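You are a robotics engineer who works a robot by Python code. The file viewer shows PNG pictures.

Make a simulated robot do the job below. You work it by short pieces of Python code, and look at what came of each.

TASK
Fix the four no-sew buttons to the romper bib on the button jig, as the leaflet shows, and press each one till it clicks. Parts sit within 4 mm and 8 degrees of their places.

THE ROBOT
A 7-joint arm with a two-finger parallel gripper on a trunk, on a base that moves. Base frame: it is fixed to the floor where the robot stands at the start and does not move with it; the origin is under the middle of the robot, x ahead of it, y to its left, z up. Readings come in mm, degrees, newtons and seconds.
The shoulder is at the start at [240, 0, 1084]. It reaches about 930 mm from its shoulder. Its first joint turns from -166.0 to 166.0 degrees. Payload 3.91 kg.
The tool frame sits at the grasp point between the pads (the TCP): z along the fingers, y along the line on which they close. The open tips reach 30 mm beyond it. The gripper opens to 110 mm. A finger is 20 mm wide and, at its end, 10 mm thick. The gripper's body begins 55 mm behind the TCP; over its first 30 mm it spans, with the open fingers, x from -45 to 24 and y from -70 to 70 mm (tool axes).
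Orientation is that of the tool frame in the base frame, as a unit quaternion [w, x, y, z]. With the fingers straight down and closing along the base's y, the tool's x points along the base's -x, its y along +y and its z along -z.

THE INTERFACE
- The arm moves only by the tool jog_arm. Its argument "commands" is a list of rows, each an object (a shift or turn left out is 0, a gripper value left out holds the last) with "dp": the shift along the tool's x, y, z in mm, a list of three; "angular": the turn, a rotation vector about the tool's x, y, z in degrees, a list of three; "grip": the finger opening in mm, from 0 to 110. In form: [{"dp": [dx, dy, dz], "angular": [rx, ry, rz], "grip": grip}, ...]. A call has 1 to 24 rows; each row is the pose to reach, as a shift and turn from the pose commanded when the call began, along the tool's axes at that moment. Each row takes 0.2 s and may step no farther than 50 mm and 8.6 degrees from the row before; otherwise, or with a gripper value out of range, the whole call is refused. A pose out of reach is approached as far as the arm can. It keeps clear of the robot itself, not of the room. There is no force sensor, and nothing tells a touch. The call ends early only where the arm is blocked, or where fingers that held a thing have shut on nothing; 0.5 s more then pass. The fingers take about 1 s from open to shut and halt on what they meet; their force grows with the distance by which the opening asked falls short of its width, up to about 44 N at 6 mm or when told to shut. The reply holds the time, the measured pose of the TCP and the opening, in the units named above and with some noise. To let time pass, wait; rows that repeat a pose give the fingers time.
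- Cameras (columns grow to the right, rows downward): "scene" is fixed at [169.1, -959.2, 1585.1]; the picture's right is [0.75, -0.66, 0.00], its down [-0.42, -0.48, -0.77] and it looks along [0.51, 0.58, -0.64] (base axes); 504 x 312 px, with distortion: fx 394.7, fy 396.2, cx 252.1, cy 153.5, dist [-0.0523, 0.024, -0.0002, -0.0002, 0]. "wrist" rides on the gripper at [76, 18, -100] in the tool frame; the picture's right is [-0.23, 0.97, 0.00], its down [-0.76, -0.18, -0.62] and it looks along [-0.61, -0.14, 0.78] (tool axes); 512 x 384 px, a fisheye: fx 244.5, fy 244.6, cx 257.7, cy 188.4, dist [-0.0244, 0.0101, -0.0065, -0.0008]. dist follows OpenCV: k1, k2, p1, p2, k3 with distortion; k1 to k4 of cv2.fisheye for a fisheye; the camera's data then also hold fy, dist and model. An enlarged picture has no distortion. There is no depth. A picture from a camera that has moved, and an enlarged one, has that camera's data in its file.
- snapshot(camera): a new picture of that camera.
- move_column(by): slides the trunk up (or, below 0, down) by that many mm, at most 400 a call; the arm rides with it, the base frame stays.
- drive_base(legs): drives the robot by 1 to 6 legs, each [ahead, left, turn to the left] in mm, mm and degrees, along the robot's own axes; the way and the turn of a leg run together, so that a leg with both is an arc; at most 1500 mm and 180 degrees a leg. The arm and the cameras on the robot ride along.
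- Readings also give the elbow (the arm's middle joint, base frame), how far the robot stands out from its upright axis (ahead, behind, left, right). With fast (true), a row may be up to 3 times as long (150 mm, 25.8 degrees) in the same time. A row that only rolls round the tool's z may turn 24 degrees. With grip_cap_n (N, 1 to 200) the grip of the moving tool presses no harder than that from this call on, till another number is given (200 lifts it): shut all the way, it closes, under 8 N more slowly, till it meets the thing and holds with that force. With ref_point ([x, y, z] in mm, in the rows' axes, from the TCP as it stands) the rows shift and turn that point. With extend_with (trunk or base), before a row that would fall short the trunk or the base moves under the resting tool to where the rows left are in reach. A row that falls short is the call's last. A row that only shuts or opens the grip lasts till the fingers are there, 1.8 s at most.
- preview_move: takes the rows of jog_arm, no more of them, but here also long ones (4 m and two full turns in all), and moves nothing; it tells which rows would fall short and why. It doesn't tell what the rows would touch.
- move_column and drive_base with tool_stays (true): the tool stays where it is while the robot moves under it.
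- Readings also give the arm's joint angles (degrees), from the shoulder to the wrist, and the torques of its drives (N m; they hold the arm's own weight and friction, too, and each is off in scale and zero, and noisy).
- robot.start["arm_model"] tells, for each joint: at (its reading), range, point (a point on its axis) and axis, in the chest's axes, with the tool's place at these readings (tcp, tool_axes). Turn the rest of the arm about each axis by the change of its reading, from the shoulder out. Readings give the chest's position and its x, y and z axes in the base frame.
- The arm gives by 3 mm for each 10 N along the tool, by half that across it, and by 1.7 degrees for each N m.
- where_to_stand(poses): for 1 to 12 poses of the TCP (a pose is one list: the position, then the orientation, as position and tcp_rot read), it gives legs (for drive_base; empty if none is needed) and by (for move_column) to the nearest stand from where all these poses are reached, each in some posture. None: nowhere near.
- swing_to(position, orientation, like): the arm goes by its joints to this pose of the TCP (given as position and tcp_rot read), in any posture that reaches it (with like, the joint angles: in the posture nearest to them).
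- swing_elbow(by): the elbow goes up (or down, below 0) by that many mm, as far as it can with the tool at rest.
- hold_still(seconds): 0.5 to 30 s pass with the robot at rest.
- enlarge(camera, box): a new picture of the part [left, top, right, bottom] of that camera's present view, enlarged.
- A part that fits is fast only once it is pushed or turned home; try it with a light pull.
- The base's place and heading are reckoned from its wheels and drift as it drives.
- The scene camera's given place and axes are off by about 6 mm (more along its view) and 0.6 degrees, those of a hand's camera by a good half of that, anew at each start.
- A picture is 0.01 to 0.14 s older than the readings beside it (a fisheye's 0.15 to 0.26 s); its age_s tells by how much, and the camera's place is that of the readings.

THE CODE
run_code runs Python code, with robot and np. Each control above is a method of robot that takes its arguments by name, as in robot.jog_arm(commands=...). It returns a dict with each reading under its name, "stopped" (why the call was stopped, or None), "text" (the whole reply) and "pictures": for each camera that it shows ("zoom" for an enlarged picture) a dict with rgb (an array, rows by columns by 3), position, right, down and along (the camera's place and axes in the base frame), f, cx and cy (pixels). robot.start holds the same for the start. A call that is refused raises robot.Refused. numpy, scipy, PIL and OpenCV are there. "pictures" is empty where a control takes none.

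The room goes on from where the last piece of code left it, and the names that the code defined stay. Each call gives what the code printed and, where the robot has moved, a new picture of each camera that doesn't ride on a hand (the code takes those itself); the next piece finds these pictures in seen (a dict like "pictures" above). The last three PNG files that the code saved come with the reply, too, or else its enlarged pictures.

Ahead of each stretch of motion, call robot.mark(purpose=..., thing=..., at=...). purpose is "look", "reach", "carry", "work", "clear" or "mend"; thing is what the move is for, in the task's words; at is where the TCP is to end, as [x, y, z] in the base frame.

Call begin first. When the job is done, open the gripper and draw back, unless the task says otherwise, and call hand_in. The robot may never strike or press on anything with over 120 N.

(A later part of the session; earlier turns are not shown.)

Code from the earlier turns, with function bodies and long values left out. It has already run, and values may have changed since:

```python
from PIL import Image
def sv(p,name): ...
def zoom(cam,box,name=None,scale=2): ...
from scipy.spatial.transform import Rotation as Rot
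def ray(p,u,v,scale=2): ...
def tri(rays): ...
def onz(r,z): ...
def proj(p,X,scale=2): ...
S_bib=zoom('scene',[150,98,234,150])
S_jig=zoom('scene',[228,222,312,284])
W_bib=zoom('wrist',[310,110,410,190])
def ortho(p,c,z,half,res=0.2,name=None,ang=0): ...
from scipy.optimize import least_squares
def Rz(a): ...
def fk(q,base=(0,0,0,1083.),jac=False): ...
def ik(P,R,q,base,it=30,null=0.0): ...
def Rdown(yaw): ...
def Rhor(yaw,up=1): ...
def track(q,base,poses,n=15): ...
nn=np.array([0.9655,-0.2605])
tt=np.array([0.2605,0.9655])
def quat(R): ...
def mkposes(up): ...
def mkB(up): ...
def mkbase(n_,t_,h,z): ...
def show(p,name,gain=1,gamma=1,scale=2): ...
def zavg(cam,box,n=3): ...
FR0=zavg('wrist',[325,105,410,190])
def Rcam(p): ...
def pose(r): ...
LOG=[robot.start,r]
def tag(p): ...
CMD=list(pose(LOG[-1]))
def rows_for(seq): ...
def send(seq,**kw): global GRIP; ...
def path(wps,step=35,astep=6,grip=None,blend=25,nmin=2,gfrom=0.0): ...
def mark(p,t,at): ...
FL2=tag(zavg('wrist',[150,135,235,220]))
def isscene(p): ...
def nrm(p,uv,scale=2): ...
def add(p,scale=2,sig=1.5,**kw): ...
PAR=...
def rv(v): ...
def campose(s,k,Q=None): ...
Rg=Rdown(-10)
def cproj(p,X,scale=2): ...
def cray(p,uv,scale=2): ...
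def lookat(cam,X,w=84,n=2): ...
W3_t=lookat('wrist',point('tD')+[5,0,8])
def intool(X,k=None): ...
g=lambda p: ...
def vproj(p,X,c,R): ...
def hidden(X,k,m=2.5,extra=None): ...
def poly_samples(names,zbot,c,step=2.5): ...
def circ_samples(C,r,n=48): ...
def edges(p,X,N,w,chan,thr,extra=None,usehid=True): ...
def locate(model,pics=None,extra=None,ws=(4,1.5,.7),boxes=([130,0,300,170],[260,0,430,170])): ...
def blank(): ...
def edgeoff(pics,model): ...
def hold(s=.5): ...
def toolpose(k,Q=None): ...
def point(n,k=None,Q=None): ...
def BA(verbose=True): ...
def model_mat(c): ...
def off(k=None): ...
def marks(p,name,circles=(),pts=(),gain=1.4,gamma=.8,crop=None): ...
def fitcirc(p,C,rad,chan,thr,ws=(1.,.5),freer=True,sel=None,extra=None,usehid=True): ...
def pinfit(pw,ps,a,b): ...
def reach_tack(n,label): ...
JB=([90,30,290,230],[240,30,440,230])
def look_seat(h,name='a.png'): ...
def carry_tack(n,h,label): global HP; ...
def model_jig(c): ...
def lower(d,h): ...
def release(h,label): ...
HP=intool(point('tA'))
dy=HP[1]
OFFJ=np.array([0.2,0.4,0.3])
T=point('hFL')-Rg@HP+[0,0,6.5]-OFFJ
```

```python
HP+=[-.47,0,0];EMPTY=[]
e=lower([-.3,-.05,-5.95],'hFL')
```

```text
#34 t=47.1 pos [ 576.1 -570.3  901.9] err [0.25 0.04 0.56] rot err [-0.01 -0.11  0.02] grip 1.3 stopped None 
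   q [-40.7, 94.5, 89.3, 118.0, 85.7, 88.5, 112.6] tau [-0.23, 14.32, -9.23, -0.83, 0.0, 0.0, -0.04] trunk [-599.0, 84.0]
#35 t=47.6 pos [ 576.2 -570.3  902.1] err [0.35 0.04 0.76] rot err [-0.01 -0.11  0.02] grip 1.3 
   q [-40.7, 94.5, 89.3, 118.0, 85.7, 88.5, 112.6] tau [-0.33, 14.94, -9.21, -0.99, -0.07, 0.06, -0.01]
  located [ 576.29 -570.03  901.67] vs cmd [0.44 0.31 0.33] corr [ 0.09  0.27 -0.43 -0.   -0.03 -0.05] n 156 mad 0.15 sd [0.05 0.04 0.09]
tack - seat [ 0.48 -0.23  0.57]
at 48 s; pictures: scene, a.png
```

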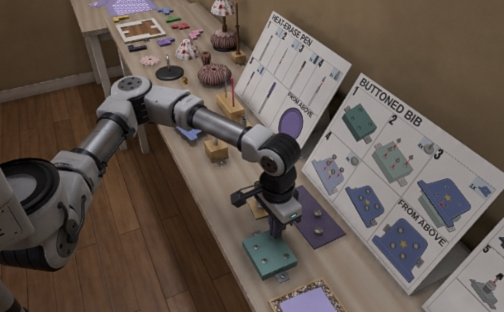

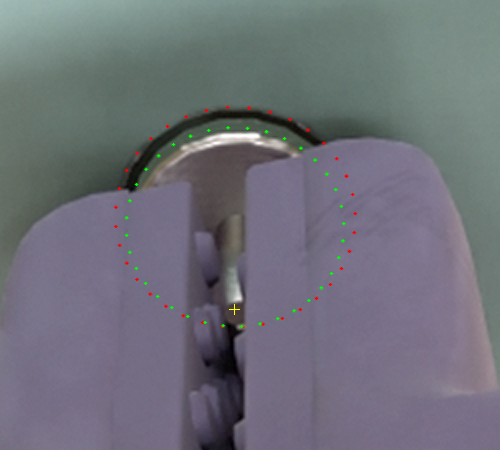

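```python
mark('clear','fourth button tack',CMD[0]+[0,0,30])
send([(CMD[0],Rg,20)]);hold();locate(model_jig,boxes=JB)
PW={}
tiles=[]
for h in ('hFL','hNL','hNR','hFR'):
    p=lookat('wrist',point(h));PW[h]=p;u,v=cproj(p,point(h)+[0,0,3]).astype(int);u=np.clip(u,170,854);v=np.clip(v,170,854);p['o']=(u-170,v-170)
    marks(p,'t.png',[(point(h),6.6,(255,0,0))],[(point(h)+[0,0,8.7],(255,255,0))],crop=(u-170,v-170,u+170,v+170),gain=1.5);tiles.append(np.array(Image.open('t.png')))
import os;os.remove('t.png')
Image.fromarray(np.vstack([np.hstack(tiles[:2]),np.hstack(tiles[2:])])).save('a.png')
SP_=lookat('scene',(545,-595,875));marks(SP_,'b.png',[],[])
```

```text
#36 t=48.4 pos [ 576.2 -570.3  902.1] err [0.35 0.04 0.76] rot err [-0.01 -0.11  0.02] grip 20.6 stopped None 
   q [-40.7, 94.6, 89.3, 118.0, 85.7, 88.5, 112.6] tau [-0.3, 14.54, -9.19, -0.95, -0.06, 0.06, -0.01] trunk [-599.0, 84.0]
#37 t=48.9 pos [ 576.2 -570.3  902.1] err [0.35 0.04 0.76] rot err [-0.01 -0.11  0.02] grip 20.6 
   q [-40.7, 94.5, 89.3, 118.0, 85.7, 88.5, 112.6] tau [-0.31, 14.67, -9.21, -0.94, -0.07, 0.07, -0.02]
  located [ 576.3  -570.03  901.74] vs cmd [0.45 0.31 0.4 ] corr [ 0.1   0.27 -0.36 -0.   -0.03 -0.05] n 135 mad 0.12 sd [0.06 0.05 0.1 ]
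at 49 s; pictures: scene, a.png, b.png
```

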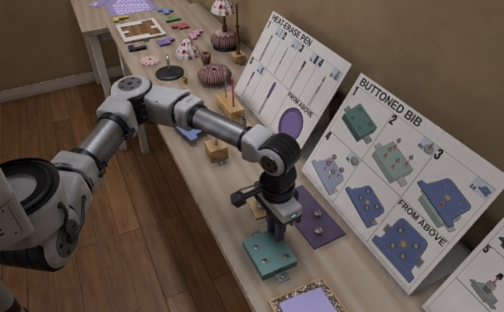

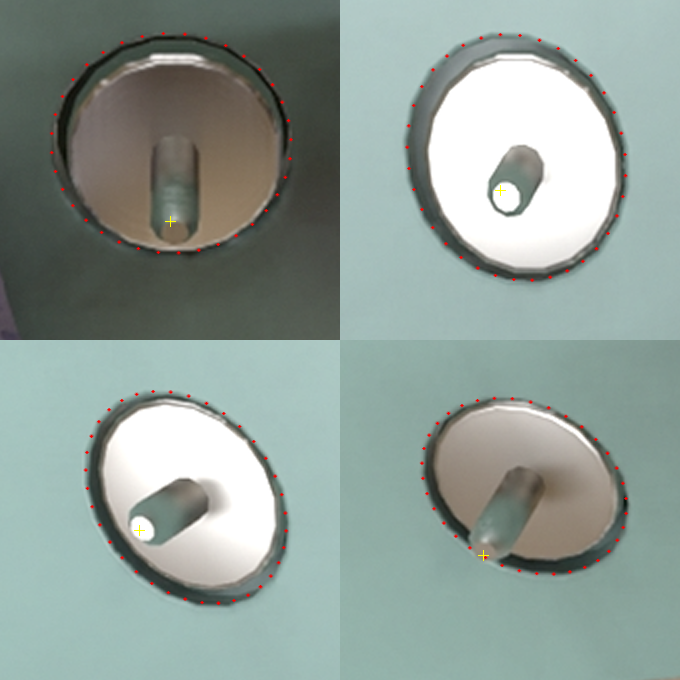

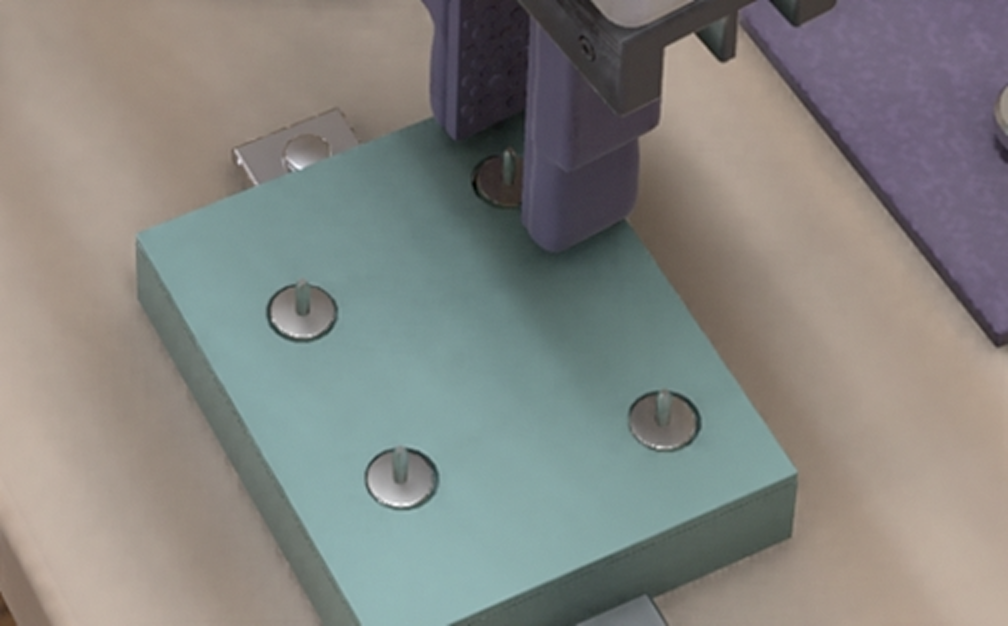

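```python
PIN={}
for h,uv in (('hFL',(174,230)),('hNL',(166,196)),('hNR',(142,188)),('hFR',(147,210))):
    PIN[h]=onz(cray(PW[h],np.add(uv,PW[h]['o'])),PAR['zj'][0]+8.7);print(h,PIN[h],PIN[h]-point(h))
for n,a,b in [('hole',(682,284),(323,732)),('st',(498,492),(134,455)),('st',(551,470),(134,515)),('st',(195,218),(864,336)),('st',(245,198),(848,402)),('st',(541,423),(215,534))]:
    print(n,*tri([cray(S_bib,a),cray(W_bib,b)]))
for z in (878,880,882):
    E=[onz(cray(S_bib,a),z) for a in [(559,182),(423,264),(504,334),(682,284)]];print(z,np.array(E)[:,:2].ravel(),np.linalg.norm(E[0]-E[3]),np.linalg.norm(E[1]-E[2]),np.linalg.norm(E[0]+E[3]-E[1]-E[2])/2)
print(np.linalg.norm(point('hFL')+point('hFR')-point('hNL')-point('hNR'))/2)
for p,a in [(S_bib,(0,130)),(S_bib,(245,620)),(S_bib,(0,172)),(S_bib,(226,620)),(S_jig,(0,195)),(S_jig,(210,620))]: X=onz(cray(p,a),850);print('edge',X,X[:2]@nn)
qn=LOG[-1]['joint angles']
for n_,t_ in [(50,-250),(50,-330),(20,-300)]:
    bA=(-73.5,-431,-.2,1083);o=track(qn,bA,[((576,-570,960),Rg),((600,-400,1030),Rg)],n=6);print('lift',o[-1][0].round())
    b1=mkbase(n_,t_,0,1083);print(np.array(b1).round())
    o=track(o[-1][0],b1,[((540,-88,900),Rhor(-3,-1)),((615,-90,878),Rhor(-3,-1)),((495,-80,905),Rhor(-15,-1))],n=12)
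    b2=mkbase(n_,-560,0,1083);o+=track(o[-1][0],b2,[((465,-570,895),Rhor(-15,-1)),((465,-570,872),Rhor(-15,-1)),((430,-560,872),Rhor(-15,-1))],n=8)
    for a in o: print('   ',a[0].round(0),round(a[1],1),round(a[2]),a[3].round(0))
```

```text
hFL [ 571.12 -569.04  878.21] [ 0.57 -0.02  8.7 ]
hNL [ 522.24 -565.52  878.21] [0.43 0.17 8.7 ]
hNR [ 511.   -603.84  878.21] [-0.05  0.25  8.7 ]
hFR [ 554.17 -626.16  878.21] [-0.22  0.45  8.7 ]
hole [ 720.33 -117.68  875.25] [0.34 0.34]
st [ 634.2  -158.74  875.9 ] [0.24 0.24]
st [ 649.44 -159.44  875.21] [0.2 0.2]
st [643.33  -6.24 874.98] [0.37 0.37]
st [658.5   -6.84 874.75] [0.26 0.26]
st [ 658.88 -141.73  874.94] [0.28 0.28]
878 [ 722.4   -61.02  674.23  -68.19  671.97 -107.9   718.6  -120.74] 59.8343641256365 39.77202996901775 47.48325887252413
880 [ 720.82  -63.59  672.79  -70.73  670.53 -110.33  717.03 -123.13] 59.66391137271695 39.6587296591293 47.34799124980135
882 [ 719.24  -66.15  671.35  -73.27  669.09 -112.75  715.46 -125.52] 59.49345861979778 39.54542934924096 47.212723627078574
47.83062550422409
edge [643.5  102.14 850.  ] 594.6917168414301
edge [ 576.2  -129.62  850.  ] 590.0877179960356
edge [632.66  83.61 850.  ] 589.0493277480061
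edge [ 572.74 -126.48  850.  ] 585.9317883815391
edge [ 480.51 -487.55  850.  ] 590.9406144352869
edge [ 446.02 -602.02  850.  ] 587.4592878742432
lift [-63. 103.  75. 112.  72.  98. 137.]
[-257. -254.    0. 1083.]
    [-96.  26.  83. 117. 145.  28.  95.] 0.0 19 [  2. -92. 760.]
    [-69.  24.  59. 103. 143.  25. 104.] 0.0 19 [  69. -112.  762.]
    [-103.   18.   76.  119.  110.   43.  130.] 0.0 25 [ -10. -130.  743.]
    [-78.   7.  76. 122. 150.  35. 108.] 0.0 14 [ -53. -508.  727.]
    [-78.   1.  72. 120. 143.  35. 121.] 0.0 15 [ -61. -546.  723.]
    [-73. -11.  59. 125. 136.  44. 135.] 0.0 22 [ -83. -609.  726.]
lift [-63. 103.  75. 112.  72.  98. 137.]
[-278. -332.    0. 1083.]
    [-92.  36.  76. 107. 128.  22. 104.] 0.0 23 [  -9. -114.  796.]
    [-75.  39.  67.  91. 125.  16. 108.] 0.0 37 [  56. -113.  811.]
    [-101.   44.   84.  107.   83.   24.  138.] 0.0 34 [-53. -75. 829.]
    [-82.  10.  82. 122. 152.  34. 104.] 0.0 12 [ -54. -490.  730.]
    [-83.   1.  78. 120. 143.  35. 120.] 0.0 14 [ -62. -544.  723.]
    [-75. -11.  61. 125. 136.  44. 136.] 0.0 22 [ -81. -614.  727.]
lift [-63. 103.  75. 112.  72.  98. 137.]
[-299. -295.    0. 1083.]
    [-85.  33.  73. 107. 139.  23.  96.] 0.0 23 [ -7. -96. 785.]
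    [-65.  34.  58.  91. 134.  19. 105.] 0.0 26 [  59. -109.  796.]
    [-96.  38.  80. 108.  97.  27. 129.] 0.0 33 [-48. -65. 804.]
    [-65.  14.  68. 117. 155.  32.  98.] 0.0 9 [ -55. -470.  737.]
    [-60.   9.  61. 115. 149.  31. 109.] 0.0 10 [ -65. -500.  730.]
    [-64.  -1.  57. 121. 142.  37. 123.] 0.0 16 [ -95. -549.  723.]
at 49 s; pictures: none, as the robot has not moved
```

```python
def tool_on_x(p,uv,x):
    P,R=toolpose(p['k']);c,d=cray(p,uv);c=R.T@(c-P);d=R.T@d;return c+d*(x-c[0])/d[0]
for x in (10,8):
  print([ (tool_on_x(W3_t,uv,x)[1:]-[8.95,0]).round(1).tolist() for uv in [(790,468),(825,510),(850,590),(872,708),(946,705),(985,800),(1000,950)]])
  print([ (tool_on_x(FR0,uv,x)[1:]-[54.9,0]).round(1).tolist() for uv in [(350,272),(420,340),(480,420),(598,422),(690,500),(760,590),(870,680),(1020,820)]])
  print([ (tool_on_x(FL2,uv,x)[1:]+[30.15,0]).round(1).tolist() for uv in [(545,212),(490,335),(463,430),(350,484),(285,610),(245,735),(170,850),(95,1020)]])
p=lookat('wrist',toolpose(len(LOG)-1)[0]+Rg@[10,15,-15],w=130);show(p,'a.png',2,.8,scale=1)
p=zavg('scene',[160,118,216,152]);show(p,'b.png',2,.7)
```

```text
[[10.1, 27.4], [11.3, 21.8], [11.6, 12.8], [11.4, 1.5], [14.6, 0.4], [15.1, -7.9], [14.1, -18.7]]
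[[10.0, 25.2], [10.2, 14.1], [9.5, 3.3], [14.5, 0.5], [14.9, -9.0], [14.0, -18.0], [14.6, -26.4], [14.7, -37.3]]
[[-9.7, 25.9], [-9.9, 12.7], [-9.0, 3.3], [-14.3, 0.3], [-14.6, -9.9], [-13.6, -19.2], [-14.7, -26.3], [-14.4, -36.1]]
[[10.1, 31.7], [11.4, 25.9], [11.8, 16.7], [11.5, 4.9], [14.8, 3.8], [15.3, -4.7], [14.3, -15.9]]
[[11.5, 29.4], [11.7, 18.0], [11.0, 6.8], [16.2, 3.9], [16.6, -5.9], [15.7, -15.1], [16.3, -23.8], [16.4, -35.0]]
[[-11.6, 30.1], [-11.7, 16.5], [-10.8, 6.8], [-16.3, 3.7], [-16.6, -6.8], [-15.6, -16.4], [-16.7, -23.7], [-16.4, -33.8]]
at 49 s; pictures: a.png, b.png
```

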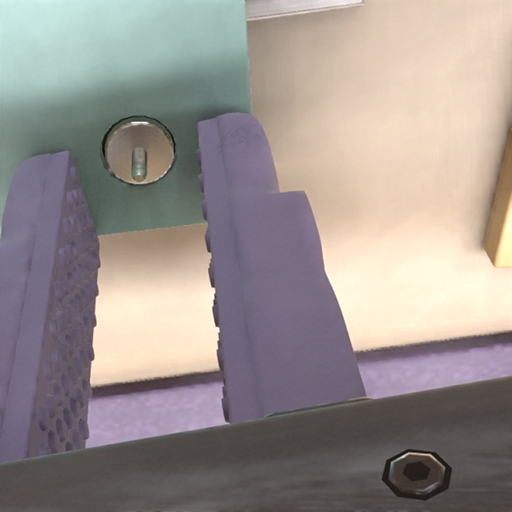

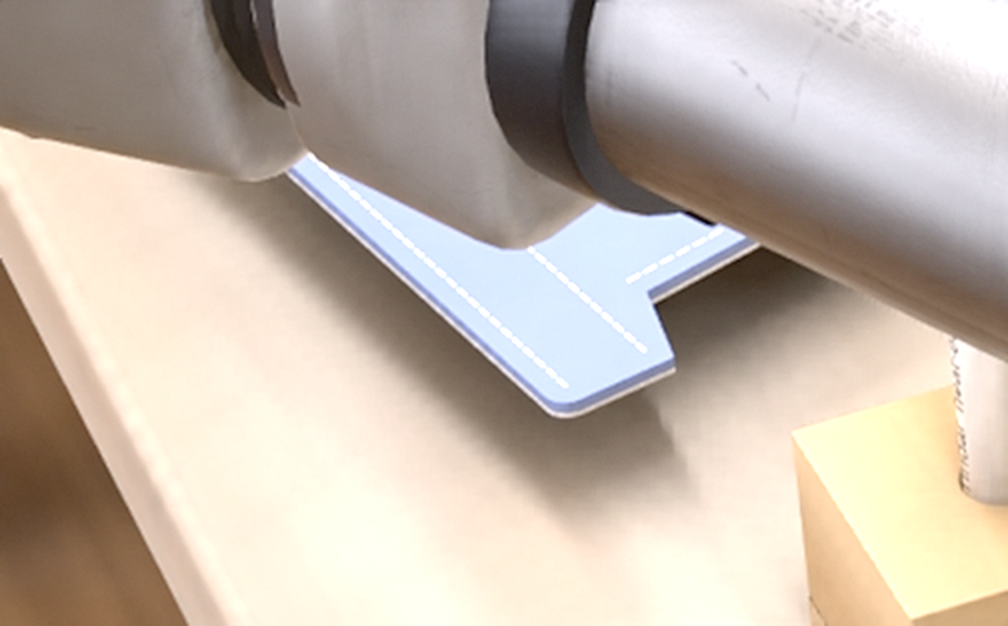

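```python
mark('clear','fourth button tack',CMD[0]+[-10,0,60])
send(path([(CMD[0]+[0,0,25],Rg),(CMD[0]+[-10,10,60],Rg)],step=26))
mark('reach','romper bib',CMD[0]+[-216,130,0])
before=pose(LOG[-1]);BASE0=LOG[-1]['robot x, y, heading']
r=robot.drive_base(legs=[[-216,130,0]]);print(r['text'])
def after_drive(r,before):
    P,R=pose(r); dR=R@before[1].T; yaw=Rot.from_matrix(dR).as_rotvec(degrees=True)[2]
    CMD[0]=P+(CMD[0]-before[0]);CMD[1]=Rz(yaw)@CMD[1]; r['cmd']=(CMD[0].copy(),CMD[1].copy());LOG.append(r)
after_drive(r,before)
Rb=Rhor(-3.4,-1); EB=np.array([634.3,-82.2,873.4]); PRE=EB-Rb[:,2]*(30+55)+[0,0,4]
seq=path([(PRE+[-30,-40,35],rv([0,0,0])@Rot.from_rotvec(0.9*Rot.from_matrix(Rb@CMD[1].T).as_rotvec()).as_matrix()@CMD[1]),(PRE,Rb)],step=35,astep=7,grip=16)
print(len(seq),PRE);print(robot.preview_move(commands=rows_for(seq))['text'])
```

```text
#38 t=50.4 pos [ 565.6 -560.6  961.8] err [-0.25 -0.26  0.46] rot err [-0.01 -0.11  0.02] grip 20.6 stopped None 
   q [-42.9, 98.7, 82.1, 119.1, 78.7, 92.5, 112.8] tau [-0.59, 14.61, -9.1, -1.62, -0.12, 0.1, -0.05] trunk [-599.0, 84.0]
clock: 52.6
position: [352.5, -430.5, 961.6]
tcp_rot: [0.001, 0.088, 0.996, 0.0]
grip_width: 20.6
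joint angles: [-42.9, 98.7, 82.1, 119.1, 78.6, 92.5, 112.8]
joint torques: [-0.37, 14.48, -8.98, -1.83, -0.02, 0.06, -0.01]
elbow: [239.1, -86.3, 1144.2]
trunk travel left (down, up): [-600.0, 83.0]
robot x, y, heading: [-281.9, -298.6, -0.3]
stands out: [685.0, 340.0, 340.0, 340.0]
chest position: [-144.4, -301.6, 1085.3]
chest axes: [[1.0, -0.0053, 0.0002], [0.0053, 1.0, 0.0], [-0.0002, 0.0, 1.0]]
20 [549.45 -77.16 877.4 ]
every row is in reach
at 53 s; pictures: scene
```

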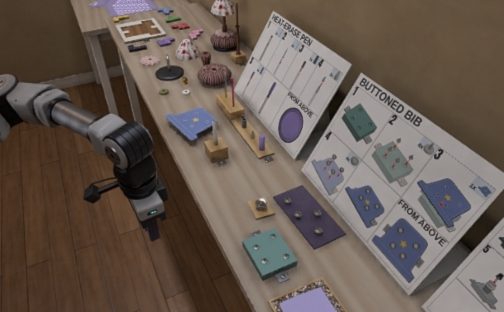

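```python
mark('reach','romper bib',EB-Rb[:,2]*14)
r=send(seq);print(r['elbow']);hold()
Wb=tag(robot.snapshot(camera='wrist')['pictures']['wrist']);show(Wb,'a.png',1.3,.8)
Wb1=lookat('wrist',EB+[20,0,-5],w=200);show(Wb1,'b.png',1.5,.8)
```

```text
#40 t=57.1 pos [549.8 -76.4 878.5] err [0.35 0.76 1.1 ] rot err [-0.06 -0.06  0.02] grip 17.4 stopped None 
   q [-89.3, 36.0, 79.0, 103.4, 132.4, 17.5, 99.8] tau [-0.85, 11.39, -6.26, 6.85, -0.16, -1.02, -0.01] trunk [-600.0, 83.0]
[-5.8, -87.1, 798.0]
#41 t=57.6 pos [549.6 -76.3 878.9] err [0.15 0.86 1.5 ] rot err [0.06 0.06 0.02] grip 17.4 
   q [-89.3, 36.1, 79.0, 103.5, 132.3, 17.6, 99.8] tau [-0.3, 11.08, -6.43, 6.65, -0.13, -1.03, -0.03]
at 58 s; pictures: scene, a.png, b.png
```

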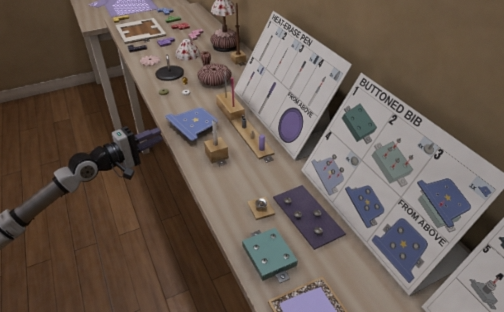

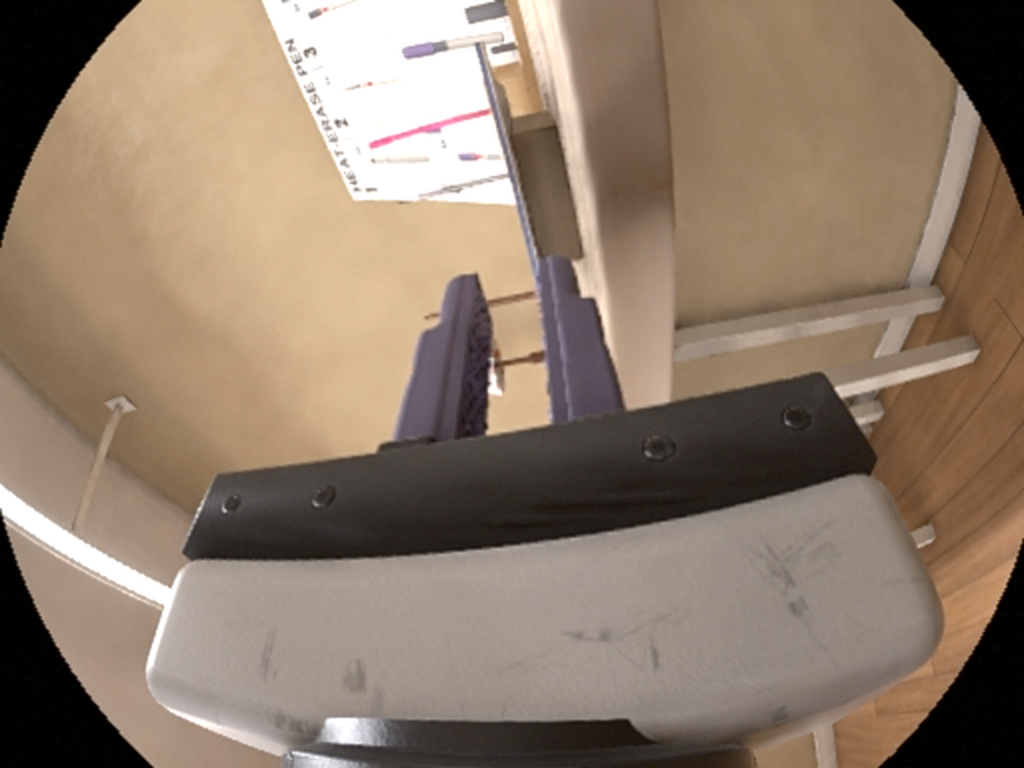

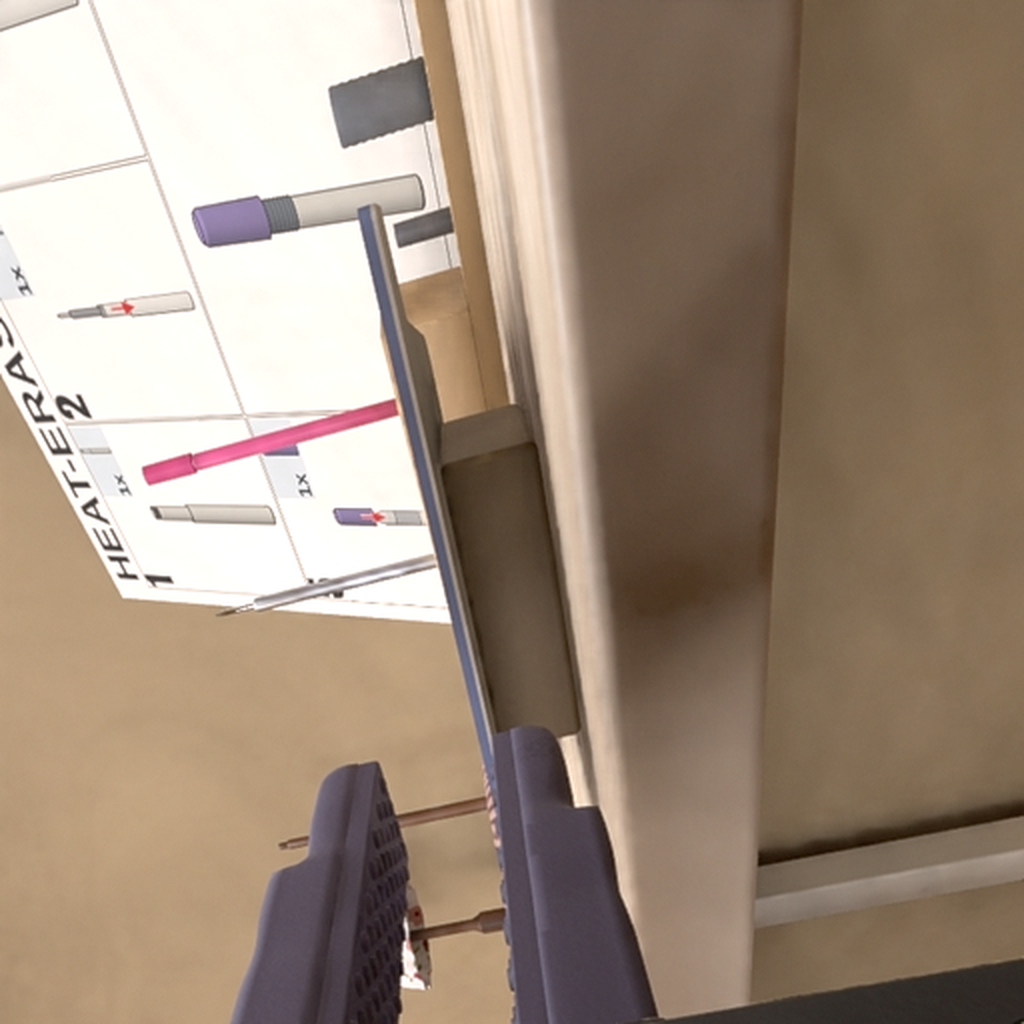

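```python
k=len(LOG)-1
SG41=lookat('scene',CMD[0]+[-20,0,0],w=70);marks(SG41,'a.png',[],[(point(n,k),(255,0,0)) for n in ('gS1','gS2','gS3','fRn','fLn','fLf')],gain=2,gamma=.7)
Wb2=tag(zavg('wrist',[215,10,299,94]));show(Wb2,'b.png',1.4,.8)
Wb3=tag(zavg('wrist',[230,70,314,154]));show(Wb3,'c.png',1.6,.8)
```

```text
at 58 s; pictures: a.png, b.png, c.png
```

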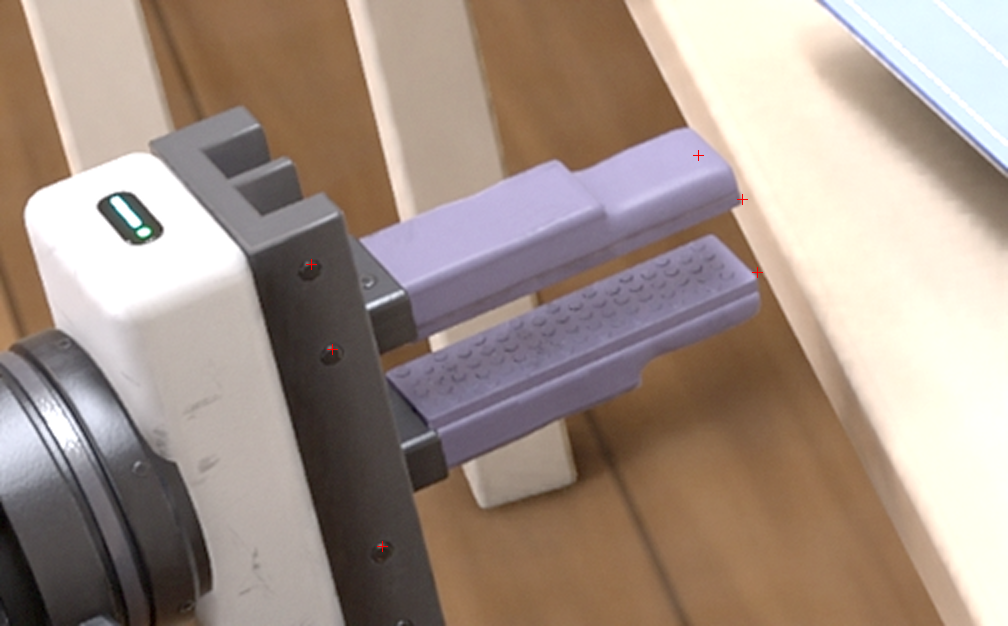

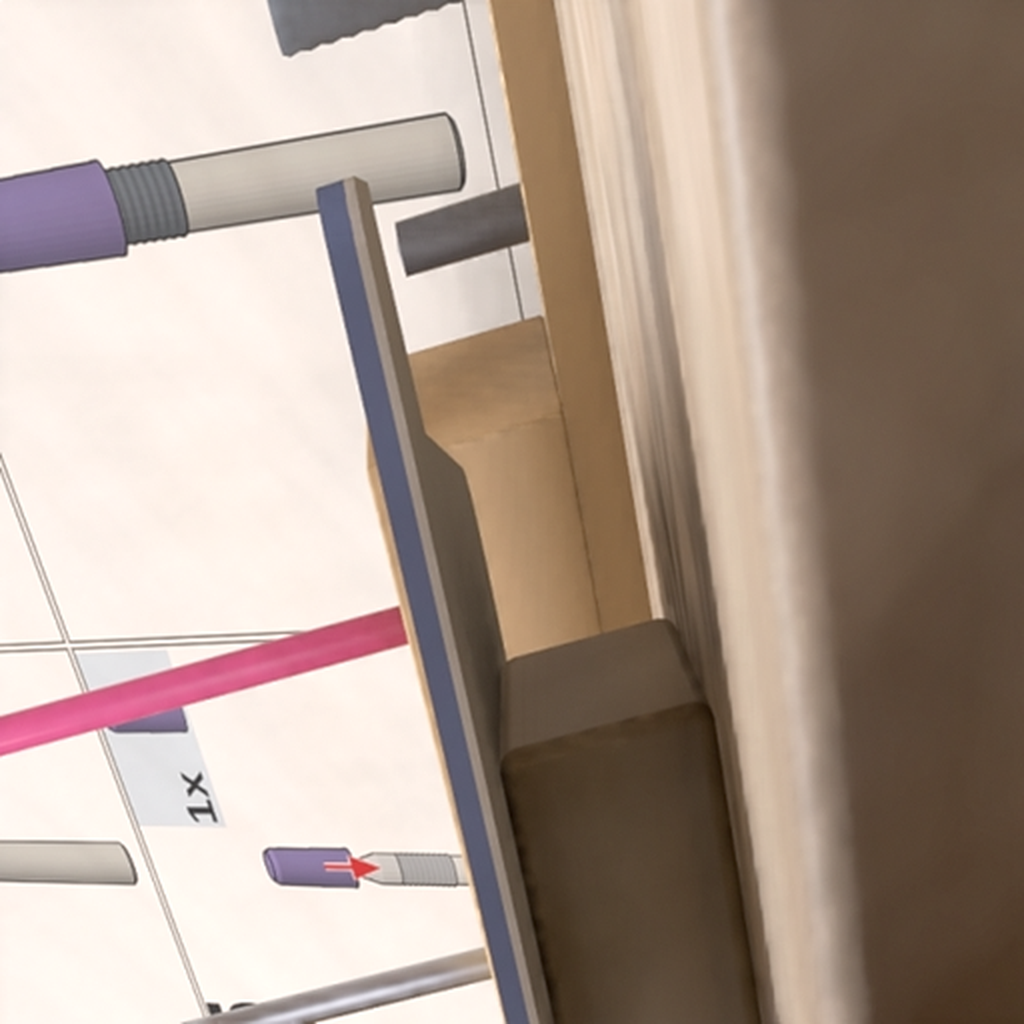

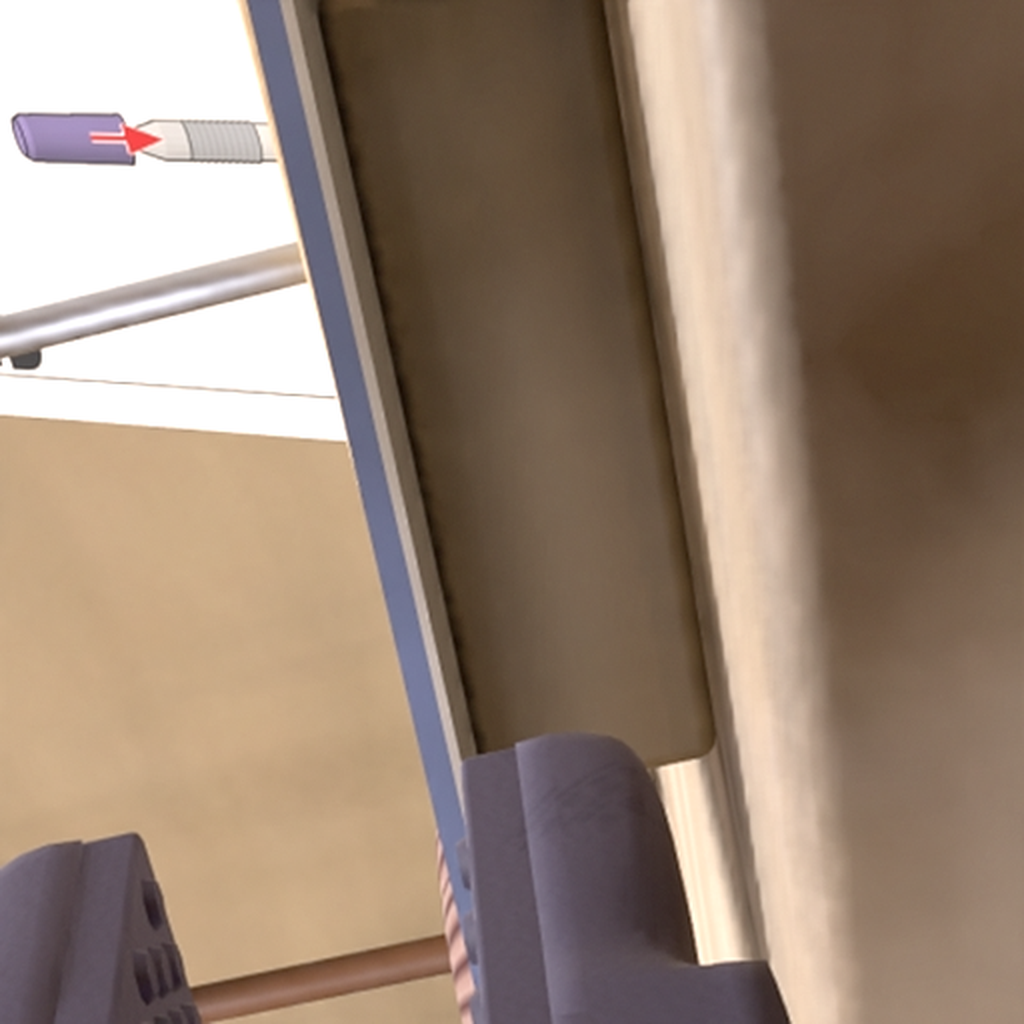

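```python
def fit_scene(p,feats,k,zsig=.5):
    key=('k',k)
    def res(e):
        PAR[key]=e; return np.concatenate([(cproj(p,point(n,k))-uv)/1.5 for n,uv in feats.items()]+[e/np.array([6,6,zsig,.1,.1,.3])])
    s=least_squares(res,np.zeros(6));PAR[key]=s.x;print('corr',s.x,'res',s.fun[:-6].round(1))
fit_scene(SG41,dict(gS2=(309,269),gS1=(331,354),gS3=(381,551),fRn=(756,276),fRf=(713,233)),k)
P,R=toolpose(k);print('tool',P,'vs cmd',off())
fb=Rb[:,2];lb=-Rb[:,0]
def onplane(r,X0,n): o,d=r;return o+d*((X0-o)@n)/(d@n)
for p,uv in [(Wb2,(322,215)),(Wb2,(360,210)),(Wb2,(405,600)),(Wb2,(439,595)),(Wb2,(498,1000)),(Wb2,(530,995)),(Wb3,(388,600)),(Wb3,(421,595)),(Wb2,(316,188))]:
    X=onplane(cray(p,uv),EB,fb);print('edge: left %.1f z %.2f'%((X-EB)@lb,X[2]))
for dep in (20,25,30,40):
    print(dep,[(round(float((X-EB)@lb),1),round(float(X[2]),1)) for X in [onplane(cray(p,uv),EB+dep*fb,fb) for p,uv in [(Wb2,(502,758)),(Wb2,(710,701)),(Wb3,(717,752))]]])
BT=875.2
EY=[onz(cray(S_bib,a),BT) for a in [(559,182),(423,264),(504,334),(682,284)]]
print([((e-EB)@fb,(e-EB)@lb) for e in EY])
Sb=lookat('scene',(680,-85,875),w=70);show(Sb,'a.png',1.2)
for e in EY:
    C,rad,n,er=fitcirc(Sb,e,4.7,(1,0,0),20);print(C,rad,n,er,(C-EB)@fb,(C-EB)@lb,fitcirc(Sb,C,2.8,(-1,0,0),20)[1])
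```

```text
corr [-0.85 -1.29  0.   -0.   -0.02 -0.06] res [ 0.5 -0.  -0.3 -0.3  0.1  0.1  0.4  0.5 -0.6 -0.3]
tool [548.75 -77.59 878.9 ] vs cmd [-0.7  -0.43  1.5 ]
edge: left -79.1 z 875.09
edge: left -78.7 z 872.23
edge: left -53.7 z 875.55
edge: left -53.4 z 872.72
edge: left -21.1 z 875.54
edge: left -20.8 z 872.55
edge: left 1.1 z 875.08
edge: left 1.3 z 872.51
edge: left -80.7 z 875.07
20 [(-37.1, 871.3), (-37.3, 851.2), (29.0, 851.1)]
25 [(-36.3, 871.6), (-36.4, 850.9), (31.4, 850.8)]
30 [(-35.4, 871.8), (-35.6, 850.7), (33.8, 850.6)]
40 [(-33.7, 872.2), (-33.9, 850.1), (38.6, 850.1)]
[(np.float64(88.68278029850214), np.float64(30.07736315437503)), (np.float64(40.83737665202715), np.float64(20.02667001885526)), (np.float64(40.93078714425821), np.float64(-19.90387112543022)), (np.float64(88.43064196721653), np.float64(-29.995105685633167))]
[724.49 -57.69 875.2 ] 4.730539531361807 90 0.0728129024416111 88.57708569749845 29.811935960394663 2.93551423712273
[676.12 -64.93 875.2 ] 4.728696001414554 90 0.05517943732370778 40.72261171311214 19.722511362399924 2.9685335443617427
[ 673.82 -104.84  875.2 ] 4.719362265551205 90 0.04794529418679083 40.7898784158526 -20.258131074084982 2.97974721872545
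[ 721.   -117.59  875.2 ] 4.724219295950054 90 0.05137650140678662 88.64161505401442 -30.187227437683138 2.9611059663457224
at 58 s; pictures: a.png
```

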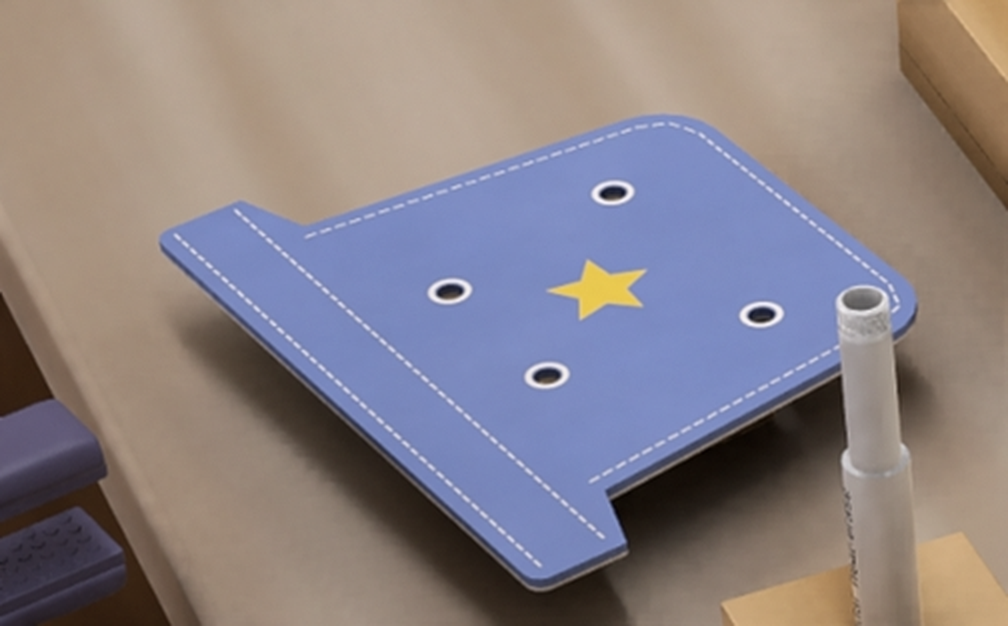

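```python
print((point('hNL')+point('hNR')-point('jNL')-point('jNR'))[:2]@nn/2)
EB=EB-0.2*lb
T=EB-fb*(30-17);T[2]=874.4;T=T-off()
mark('reach','romper bib',T)
mid=CMD[0]+(T-CMD[0])*[.5,.5,.9]
send(path([(mid,Rb),(T,Rb)],step=14,grip=12));hold()
k=len(LOG)-1;PAR[('k',k)]=PAR[('k',41)].copy()
Wc=lookat('wrist',EB-15*lb-[0,0,8],w=130);show(Wc,'a.png',1.6,.8)
SG=lookat('scene',CMD[0]+[-15,0,0],w=70);marks(SG,'b.png',[],[(point(n,k),(255,0,0)) for n in ('gS1','gS2','gS3','fLn')],gain=1.7,gamma=.7)
```

```text
19.722930733252436
#42 t=59.6 pos [622.  -81.8 875. ] err [-0.01 -0.6   2.1 ] rot err [-0.05  0.17  0.02] grip 12.1 stopped None 
   q [-72.6, 40.4, 69.3, 90.1, 134.3, 13.5, 96.9] tau [-0.05, 14.35, -7.1, 6.7, -0.02, -0.97, -0.08] trunk [-600.0, 83.0]
#43 t=60.1 pos [622.  -82.  874.9] err [-0.01 -0.8   2.  ] rot err [-0.05  0.17  0.02] grip 12.1 
   q [-72.6, 40.3, 69.3, 90.2, 134.4, 13.5, 96.9] tau [-0.4, 14.51, -6.68, 6.52, -0.1, -1.05, -0.03]
at 60 s; pictures: scene, a.png, b.png
```

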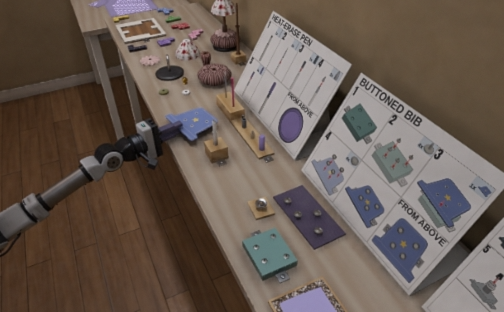

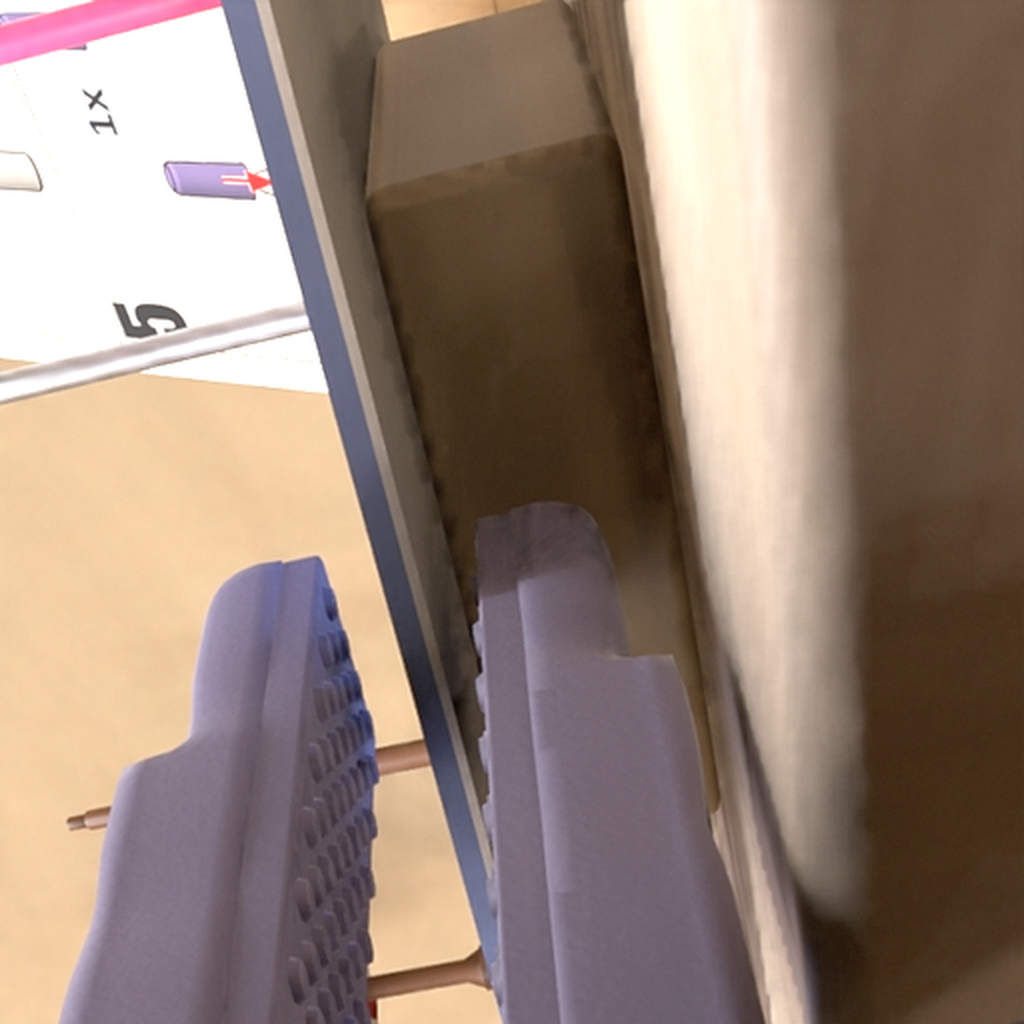

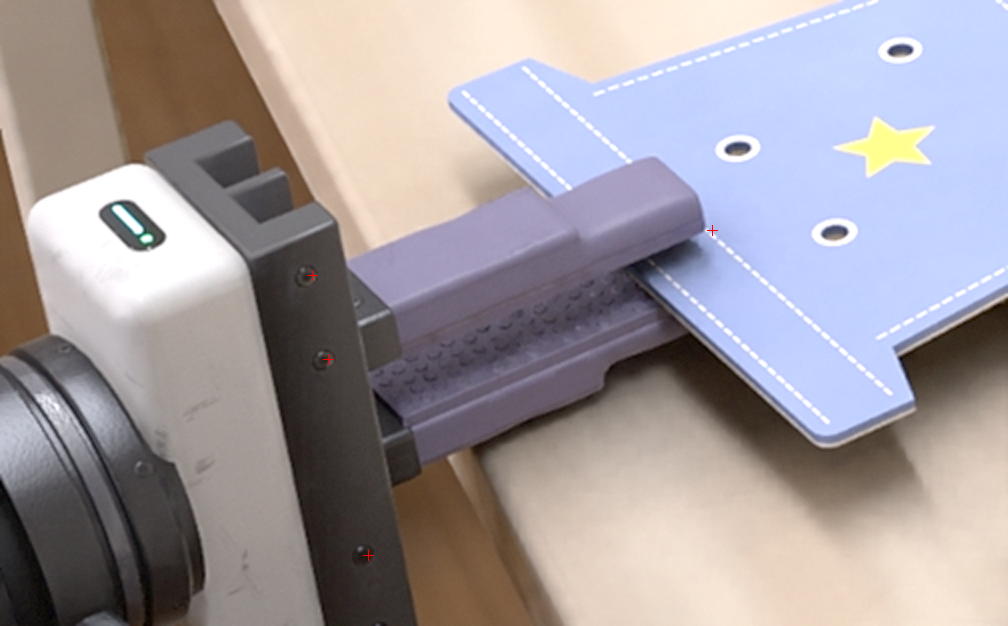

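```python
fit_scene(SG,dict(gS2=(305,275.5),gS1=(321.5,359.5),gS3=(362,555)),k)
zz=[onplane(cray(Wc,uv),EB,fb)[2] for uv in [(358,500),(392,494),(245,100),(287,92)]];print(toolpose(k)[0],zz)
dz=np.mean(zz)-toolpose(k)[0][2];print('dz',dz)
T=CMD[0]+[0,0,np.clip(dz+.2,-1.5,1.5)]
send([(T,Rb,None),(T,Rb,0)],grip_cap_n=40);hold()
k=len(LOG)-1;PAR[('k',k)]=PAR[('k',43)].copy()
SGh=lookat('scene',CMD[0]+[20,-10,0],w=100);marks(SGh,'b.png',[],[(point(n,k),(255,0,0)) for n in ('gS1','gS2','gS3')],gain=1.5,gamma=.7)
EY2=[fitcirc(SGh,e,4.7,(1,0,0),20,ws=(1.5,.7))[0] for e in EY]
print([intool(e) for e in EY2])
```

```text
corr [-1.87 -0.46 -0.01 -0.01 -0.02  0.  ] res [ 0.3 -0.   0.1 -0.1 -0.4  0.1]
[620.13 -82.46 874.89] [np.float64(875.0315406081352), np.float64(872.4198103213314), np.float64(875.2309527676387), np.float64(872.4278045801565)]
dz -1.1093704470457624
#44 t=61.2 pos [621.1 -81.6 873.2] err [-0.91 -0.4   1.21] rot err [0.06 0.06 0.02] grip 2.1 stopped None 
   q [-72.7, 40.3, 69.4, 90.1, 134.3, 13.3, 97.0] tau [-0.43, 14.85, -6.85, 6.53, -0.08, -1.06, -0.05] trunk [-600.0, 83.0]
#45 t=61.7 pos [621.1 -81.6 873.2] err [-0.91 -0.4   1.21] rot err [0.07 0.28 0.02] grip 2.1 
   q [-72.7, 40.3, 69.4, 90.1, 134.3, 13.4, 97.0] tau [-0.26, 14.72, -6.85, 6.54, -0.1, -1.06, -0.06]
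[array([-30.74,  -2.48, 103.62]), array([-20.79,  -2.26,  55.86]), array([19.15, -2.29, 55.9 ]), array([ 29.18,  -2.53, 103.69])]
at 62 s; pictures: scene, b.png
```

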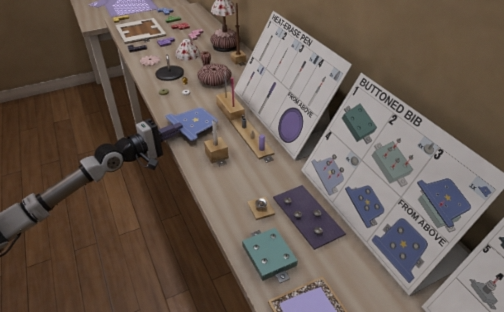

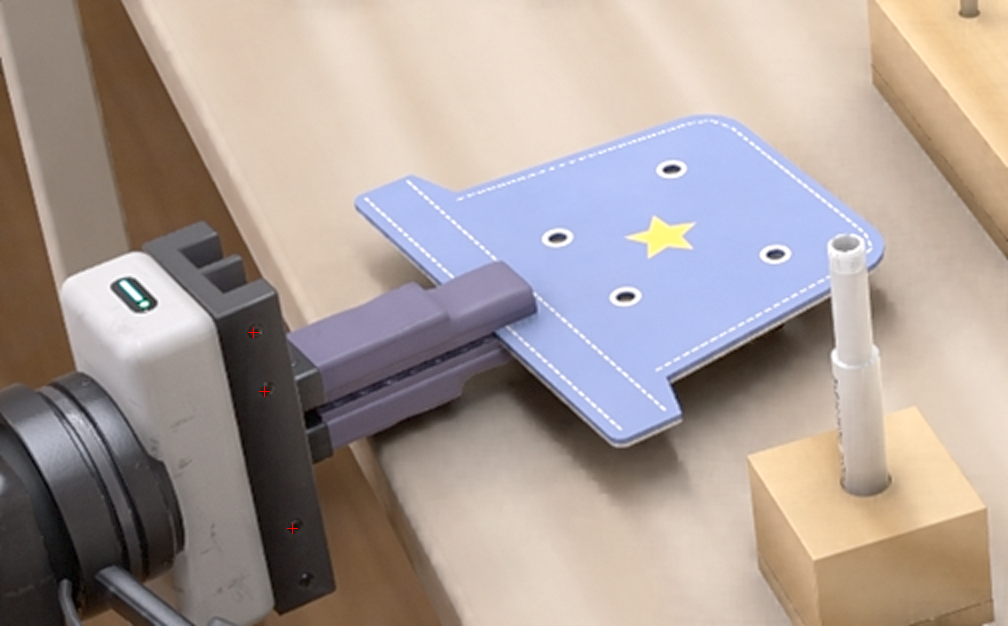

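```python
fit_scene(SGh,dict(gS2=(255.5,330),gS1=(266.5,389),gS3=(295,525)),k)
ET=np.array([intool(e) for e in EY2]);print(ET)
HS=['hFL','hNL','hNR','hFR']
v=(point('hFL')-point('hFR'))+(point('hNL')-point('hNR'));JY=-np.degrees(np.arctan2(v[0],v[1]));print('jig yaw',JY)
print('pen block n',[onz(cray(SGh,uv),z)[:2]@nn for uv,z in (((749,455),895),((866,483),895),((749,455),905))])
Rj=Rhor(JY,-1)
T=np.r_[500*nn+70*tt,912]
mark('carry','romper bib',np.r_[(PIN['hNL']+PIN['hNR'])[:2]/2-55*nn,872])
seq=path([(CMD[0]+[-3,0,32],Rb),(T,Rj)],step=22,blend=22)
print(robot.preview_move(commands=rows_for(seq))['text'])
r=send(seq);print(r['elbow'],r['stands out'])
p=lookat('scene',CMD[0]+[50,-10,0],w=130);show(p,'a.png',1.3,.8,scale=1)
```

```text
corr [-0.65  0.04 -0.01 -0.   -0.01  0.  ] res [ 0.2 -0.1  0.3 -0.3 -0.5  0.4]
[[-30.18  -2.48 102.43]
 [-20.23  -2.26  54.67]
 [ 19.72  -2.29  54.71]
 [ 29.74  -2.53 102.5 ]]
jig yaw -15.663826549279307
pen block n [np.float64(675.4916945627749), np.float64(699.9209944635858), np.float64(671.6464201358068)]
every row is in reach
#46 t=64.0 pos [501.5 -62.2 911.9] err [ 0.51  0.46 -0.1 ] rot err [-0.1  -0.28 -0.26] grip 2.1 stopped None 
   q [-94.3, 81.3, 109.4, 106.3, 104.5, -16.2, 89.7] tau [-0.49, 15.58, -10.04, 1.66, 0.04, -1.15, -0.07] trunk [-600.0, 83.0]
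[-34.8, 50.9, 1015.8] [816.0, 340.0, 420.0, 340.0]
at 64 s; pictures: scene, a.png
```

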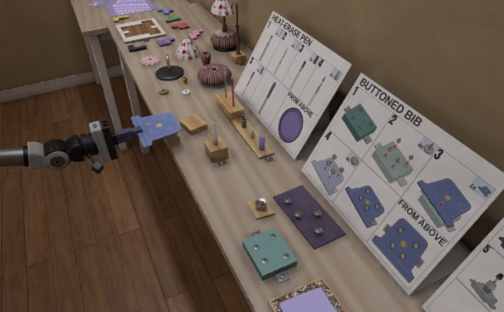

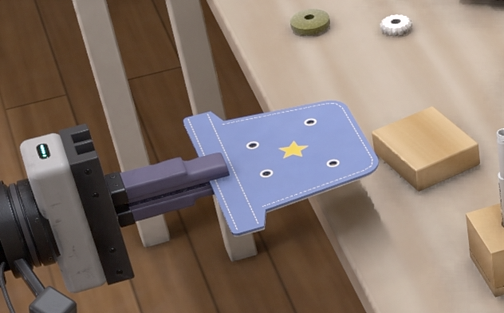

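```python
PC=np.mean([PIN[h] for h in HS],0);EC=ET.mean(0);EC[1]=0
TJ=PC-Rj@EC;TJ[2]=PAR['zj'][0]+1.5;print(TJ,TJ[:2]@nn,TJ[:2]@tt)
for dn,dt in [(0,-260),(-30,-260),(30,-260)]:
    sh=np.r_[dn*nn+dt*tt,0]
    seq=path([(np.r_[520*nn-400*tt,905]-sh,Rj),(TJ+[0,0,24]-sh,Rj),(TJ-sh,Rj),(TJ-sh-np.r_[40*nn,0],Rj)],step=25,blend=1)
    print(dn,dt,len(seq),robot.preview_move(commands=rows_for(seq))['text'])
    for a in track(LOG[-1]['joint angles'],(-285,-300,0,1085),[(np.r_[520*nn-400*tt,905]-sh,Rj),(TJ+[0,0,24]-sh,Rj),(TJ-sh,Rj)],n=12): print('   ',a[0].round(0),round(a[1],1),round(a[2]),a[3].round(0))
```

```text
[ 463.91 -570.15  871.01] 596.4293016213559 -429.6358702782336
0 -260 17 every row is in reach
    [-112.   19.  106.  129.  143.   33.  103.] 0.0 18 [ -53. -187.  742.]
    [-72.  11.  72. 119. 151.  33. 105.] 0.0 13 [  12. -235.  734.]
    [-68.   5.  65. 117. 144.  33. 117.] 0.0 14 [   2. -269.  728.]
-30 -260 17 every row is in reach
    [-98.  15.  93. 125. 144.  34. 105.] 0.0 20 [ -23. -203.  737.]
    [-58.  15.  61. 114. 154.  31. 100.] 0.0 10 [  39. -224.  741.]
    [-51.  10.  52. 112. 148.  30. 111.] 0.0 11 [  29. -252.  734.]
30 -260 17 every row is in reach
    [-121.   24.  115.  134.  142.   31.  100.] 0.0 13 [ -85. -169.  750.]
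    [-98.   6.  94. 124. 145.  37. 113.] 0.0 14 [ -15. -263.  726.]
    [-106.   10.  104.  122.  146.   31.  110.] 0.0 18 [ -27. -237.  729.]
at 64 s; pictures: scene
```

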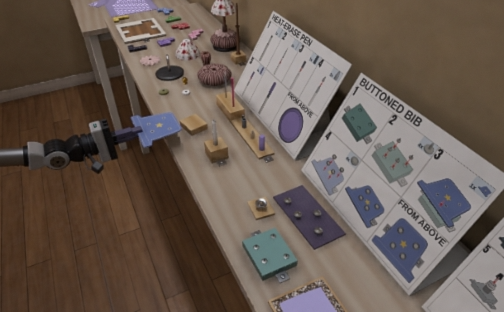

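```python
mark('carry','romper bib',TJ)
before=pose(LOG[-1]);r=robot.drive_base(legs=[[-67,-252,0]]);print(r['stopped'],r['position'],r['robot x, y, heading'],r['grip_width']);after_drive(r,before)
if r['stopped'] is None:
    seq=path([(np.r_[530*nn-390*tt,910],Rj),(TJ+[0,0,34],Rj),(TJ+[0,0,17],Rj)],step=18,blend=45)
    pv=robot.preview_move(commands=rows_for(seq))['text'];print(len(seq),pv)
    if 'every row' in pv:
        r=send(seq);print(r['elbow']);hold();k=len(LOG)-1
        SGj=lookat('scene',TJ+[20,-10,10],w=150);marks(SGj,'a.png',[],[(point(n,k),(255,0,0)) for n in ('gS1','gS2','gS3')],gain=1.5,gamma=.7)
        Wj=lookat('wrist',PC+[-20,0,0],w=170);show(Wj,'b.png',1.6,.8)
```

```text
None [433.4, -315.2, 912.1] [-351.3, -553.2, -0.6] 2.1
18 every row is in reach
#48 t=70.7 pos [ 463.1 -570.2  889.1] err [-0.81 -0.05  1.09] rot err [-0.1  -0.28 -0.26] grip 2.1 stopped None 
   q [-79.3, 15.8, 81.5, 118.5, 152.7, 29.6, 98.1] tau [-0.1, 5.19, -3.26, 7.35, -0.09, -1.05, -0.09] trunk [-599.0, 84.0]
[-58.1, -458.2, 739.4]
#49 t=71.2 pos [ 463.1 -570.1  889.2] err [-0.81  0.05  1.19] rot err [-0.1  -0.28 -0.26] grip 2.1 
   q [-79.3, 15.8, 81.5, 118.5, 152.7, 29.6, 98.1] tau [-0.36, 5.65, -2.92, 7.53, -0.15, -1.09, -0.03]
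at 71 s; pictures: scene, a.png, b.png
```

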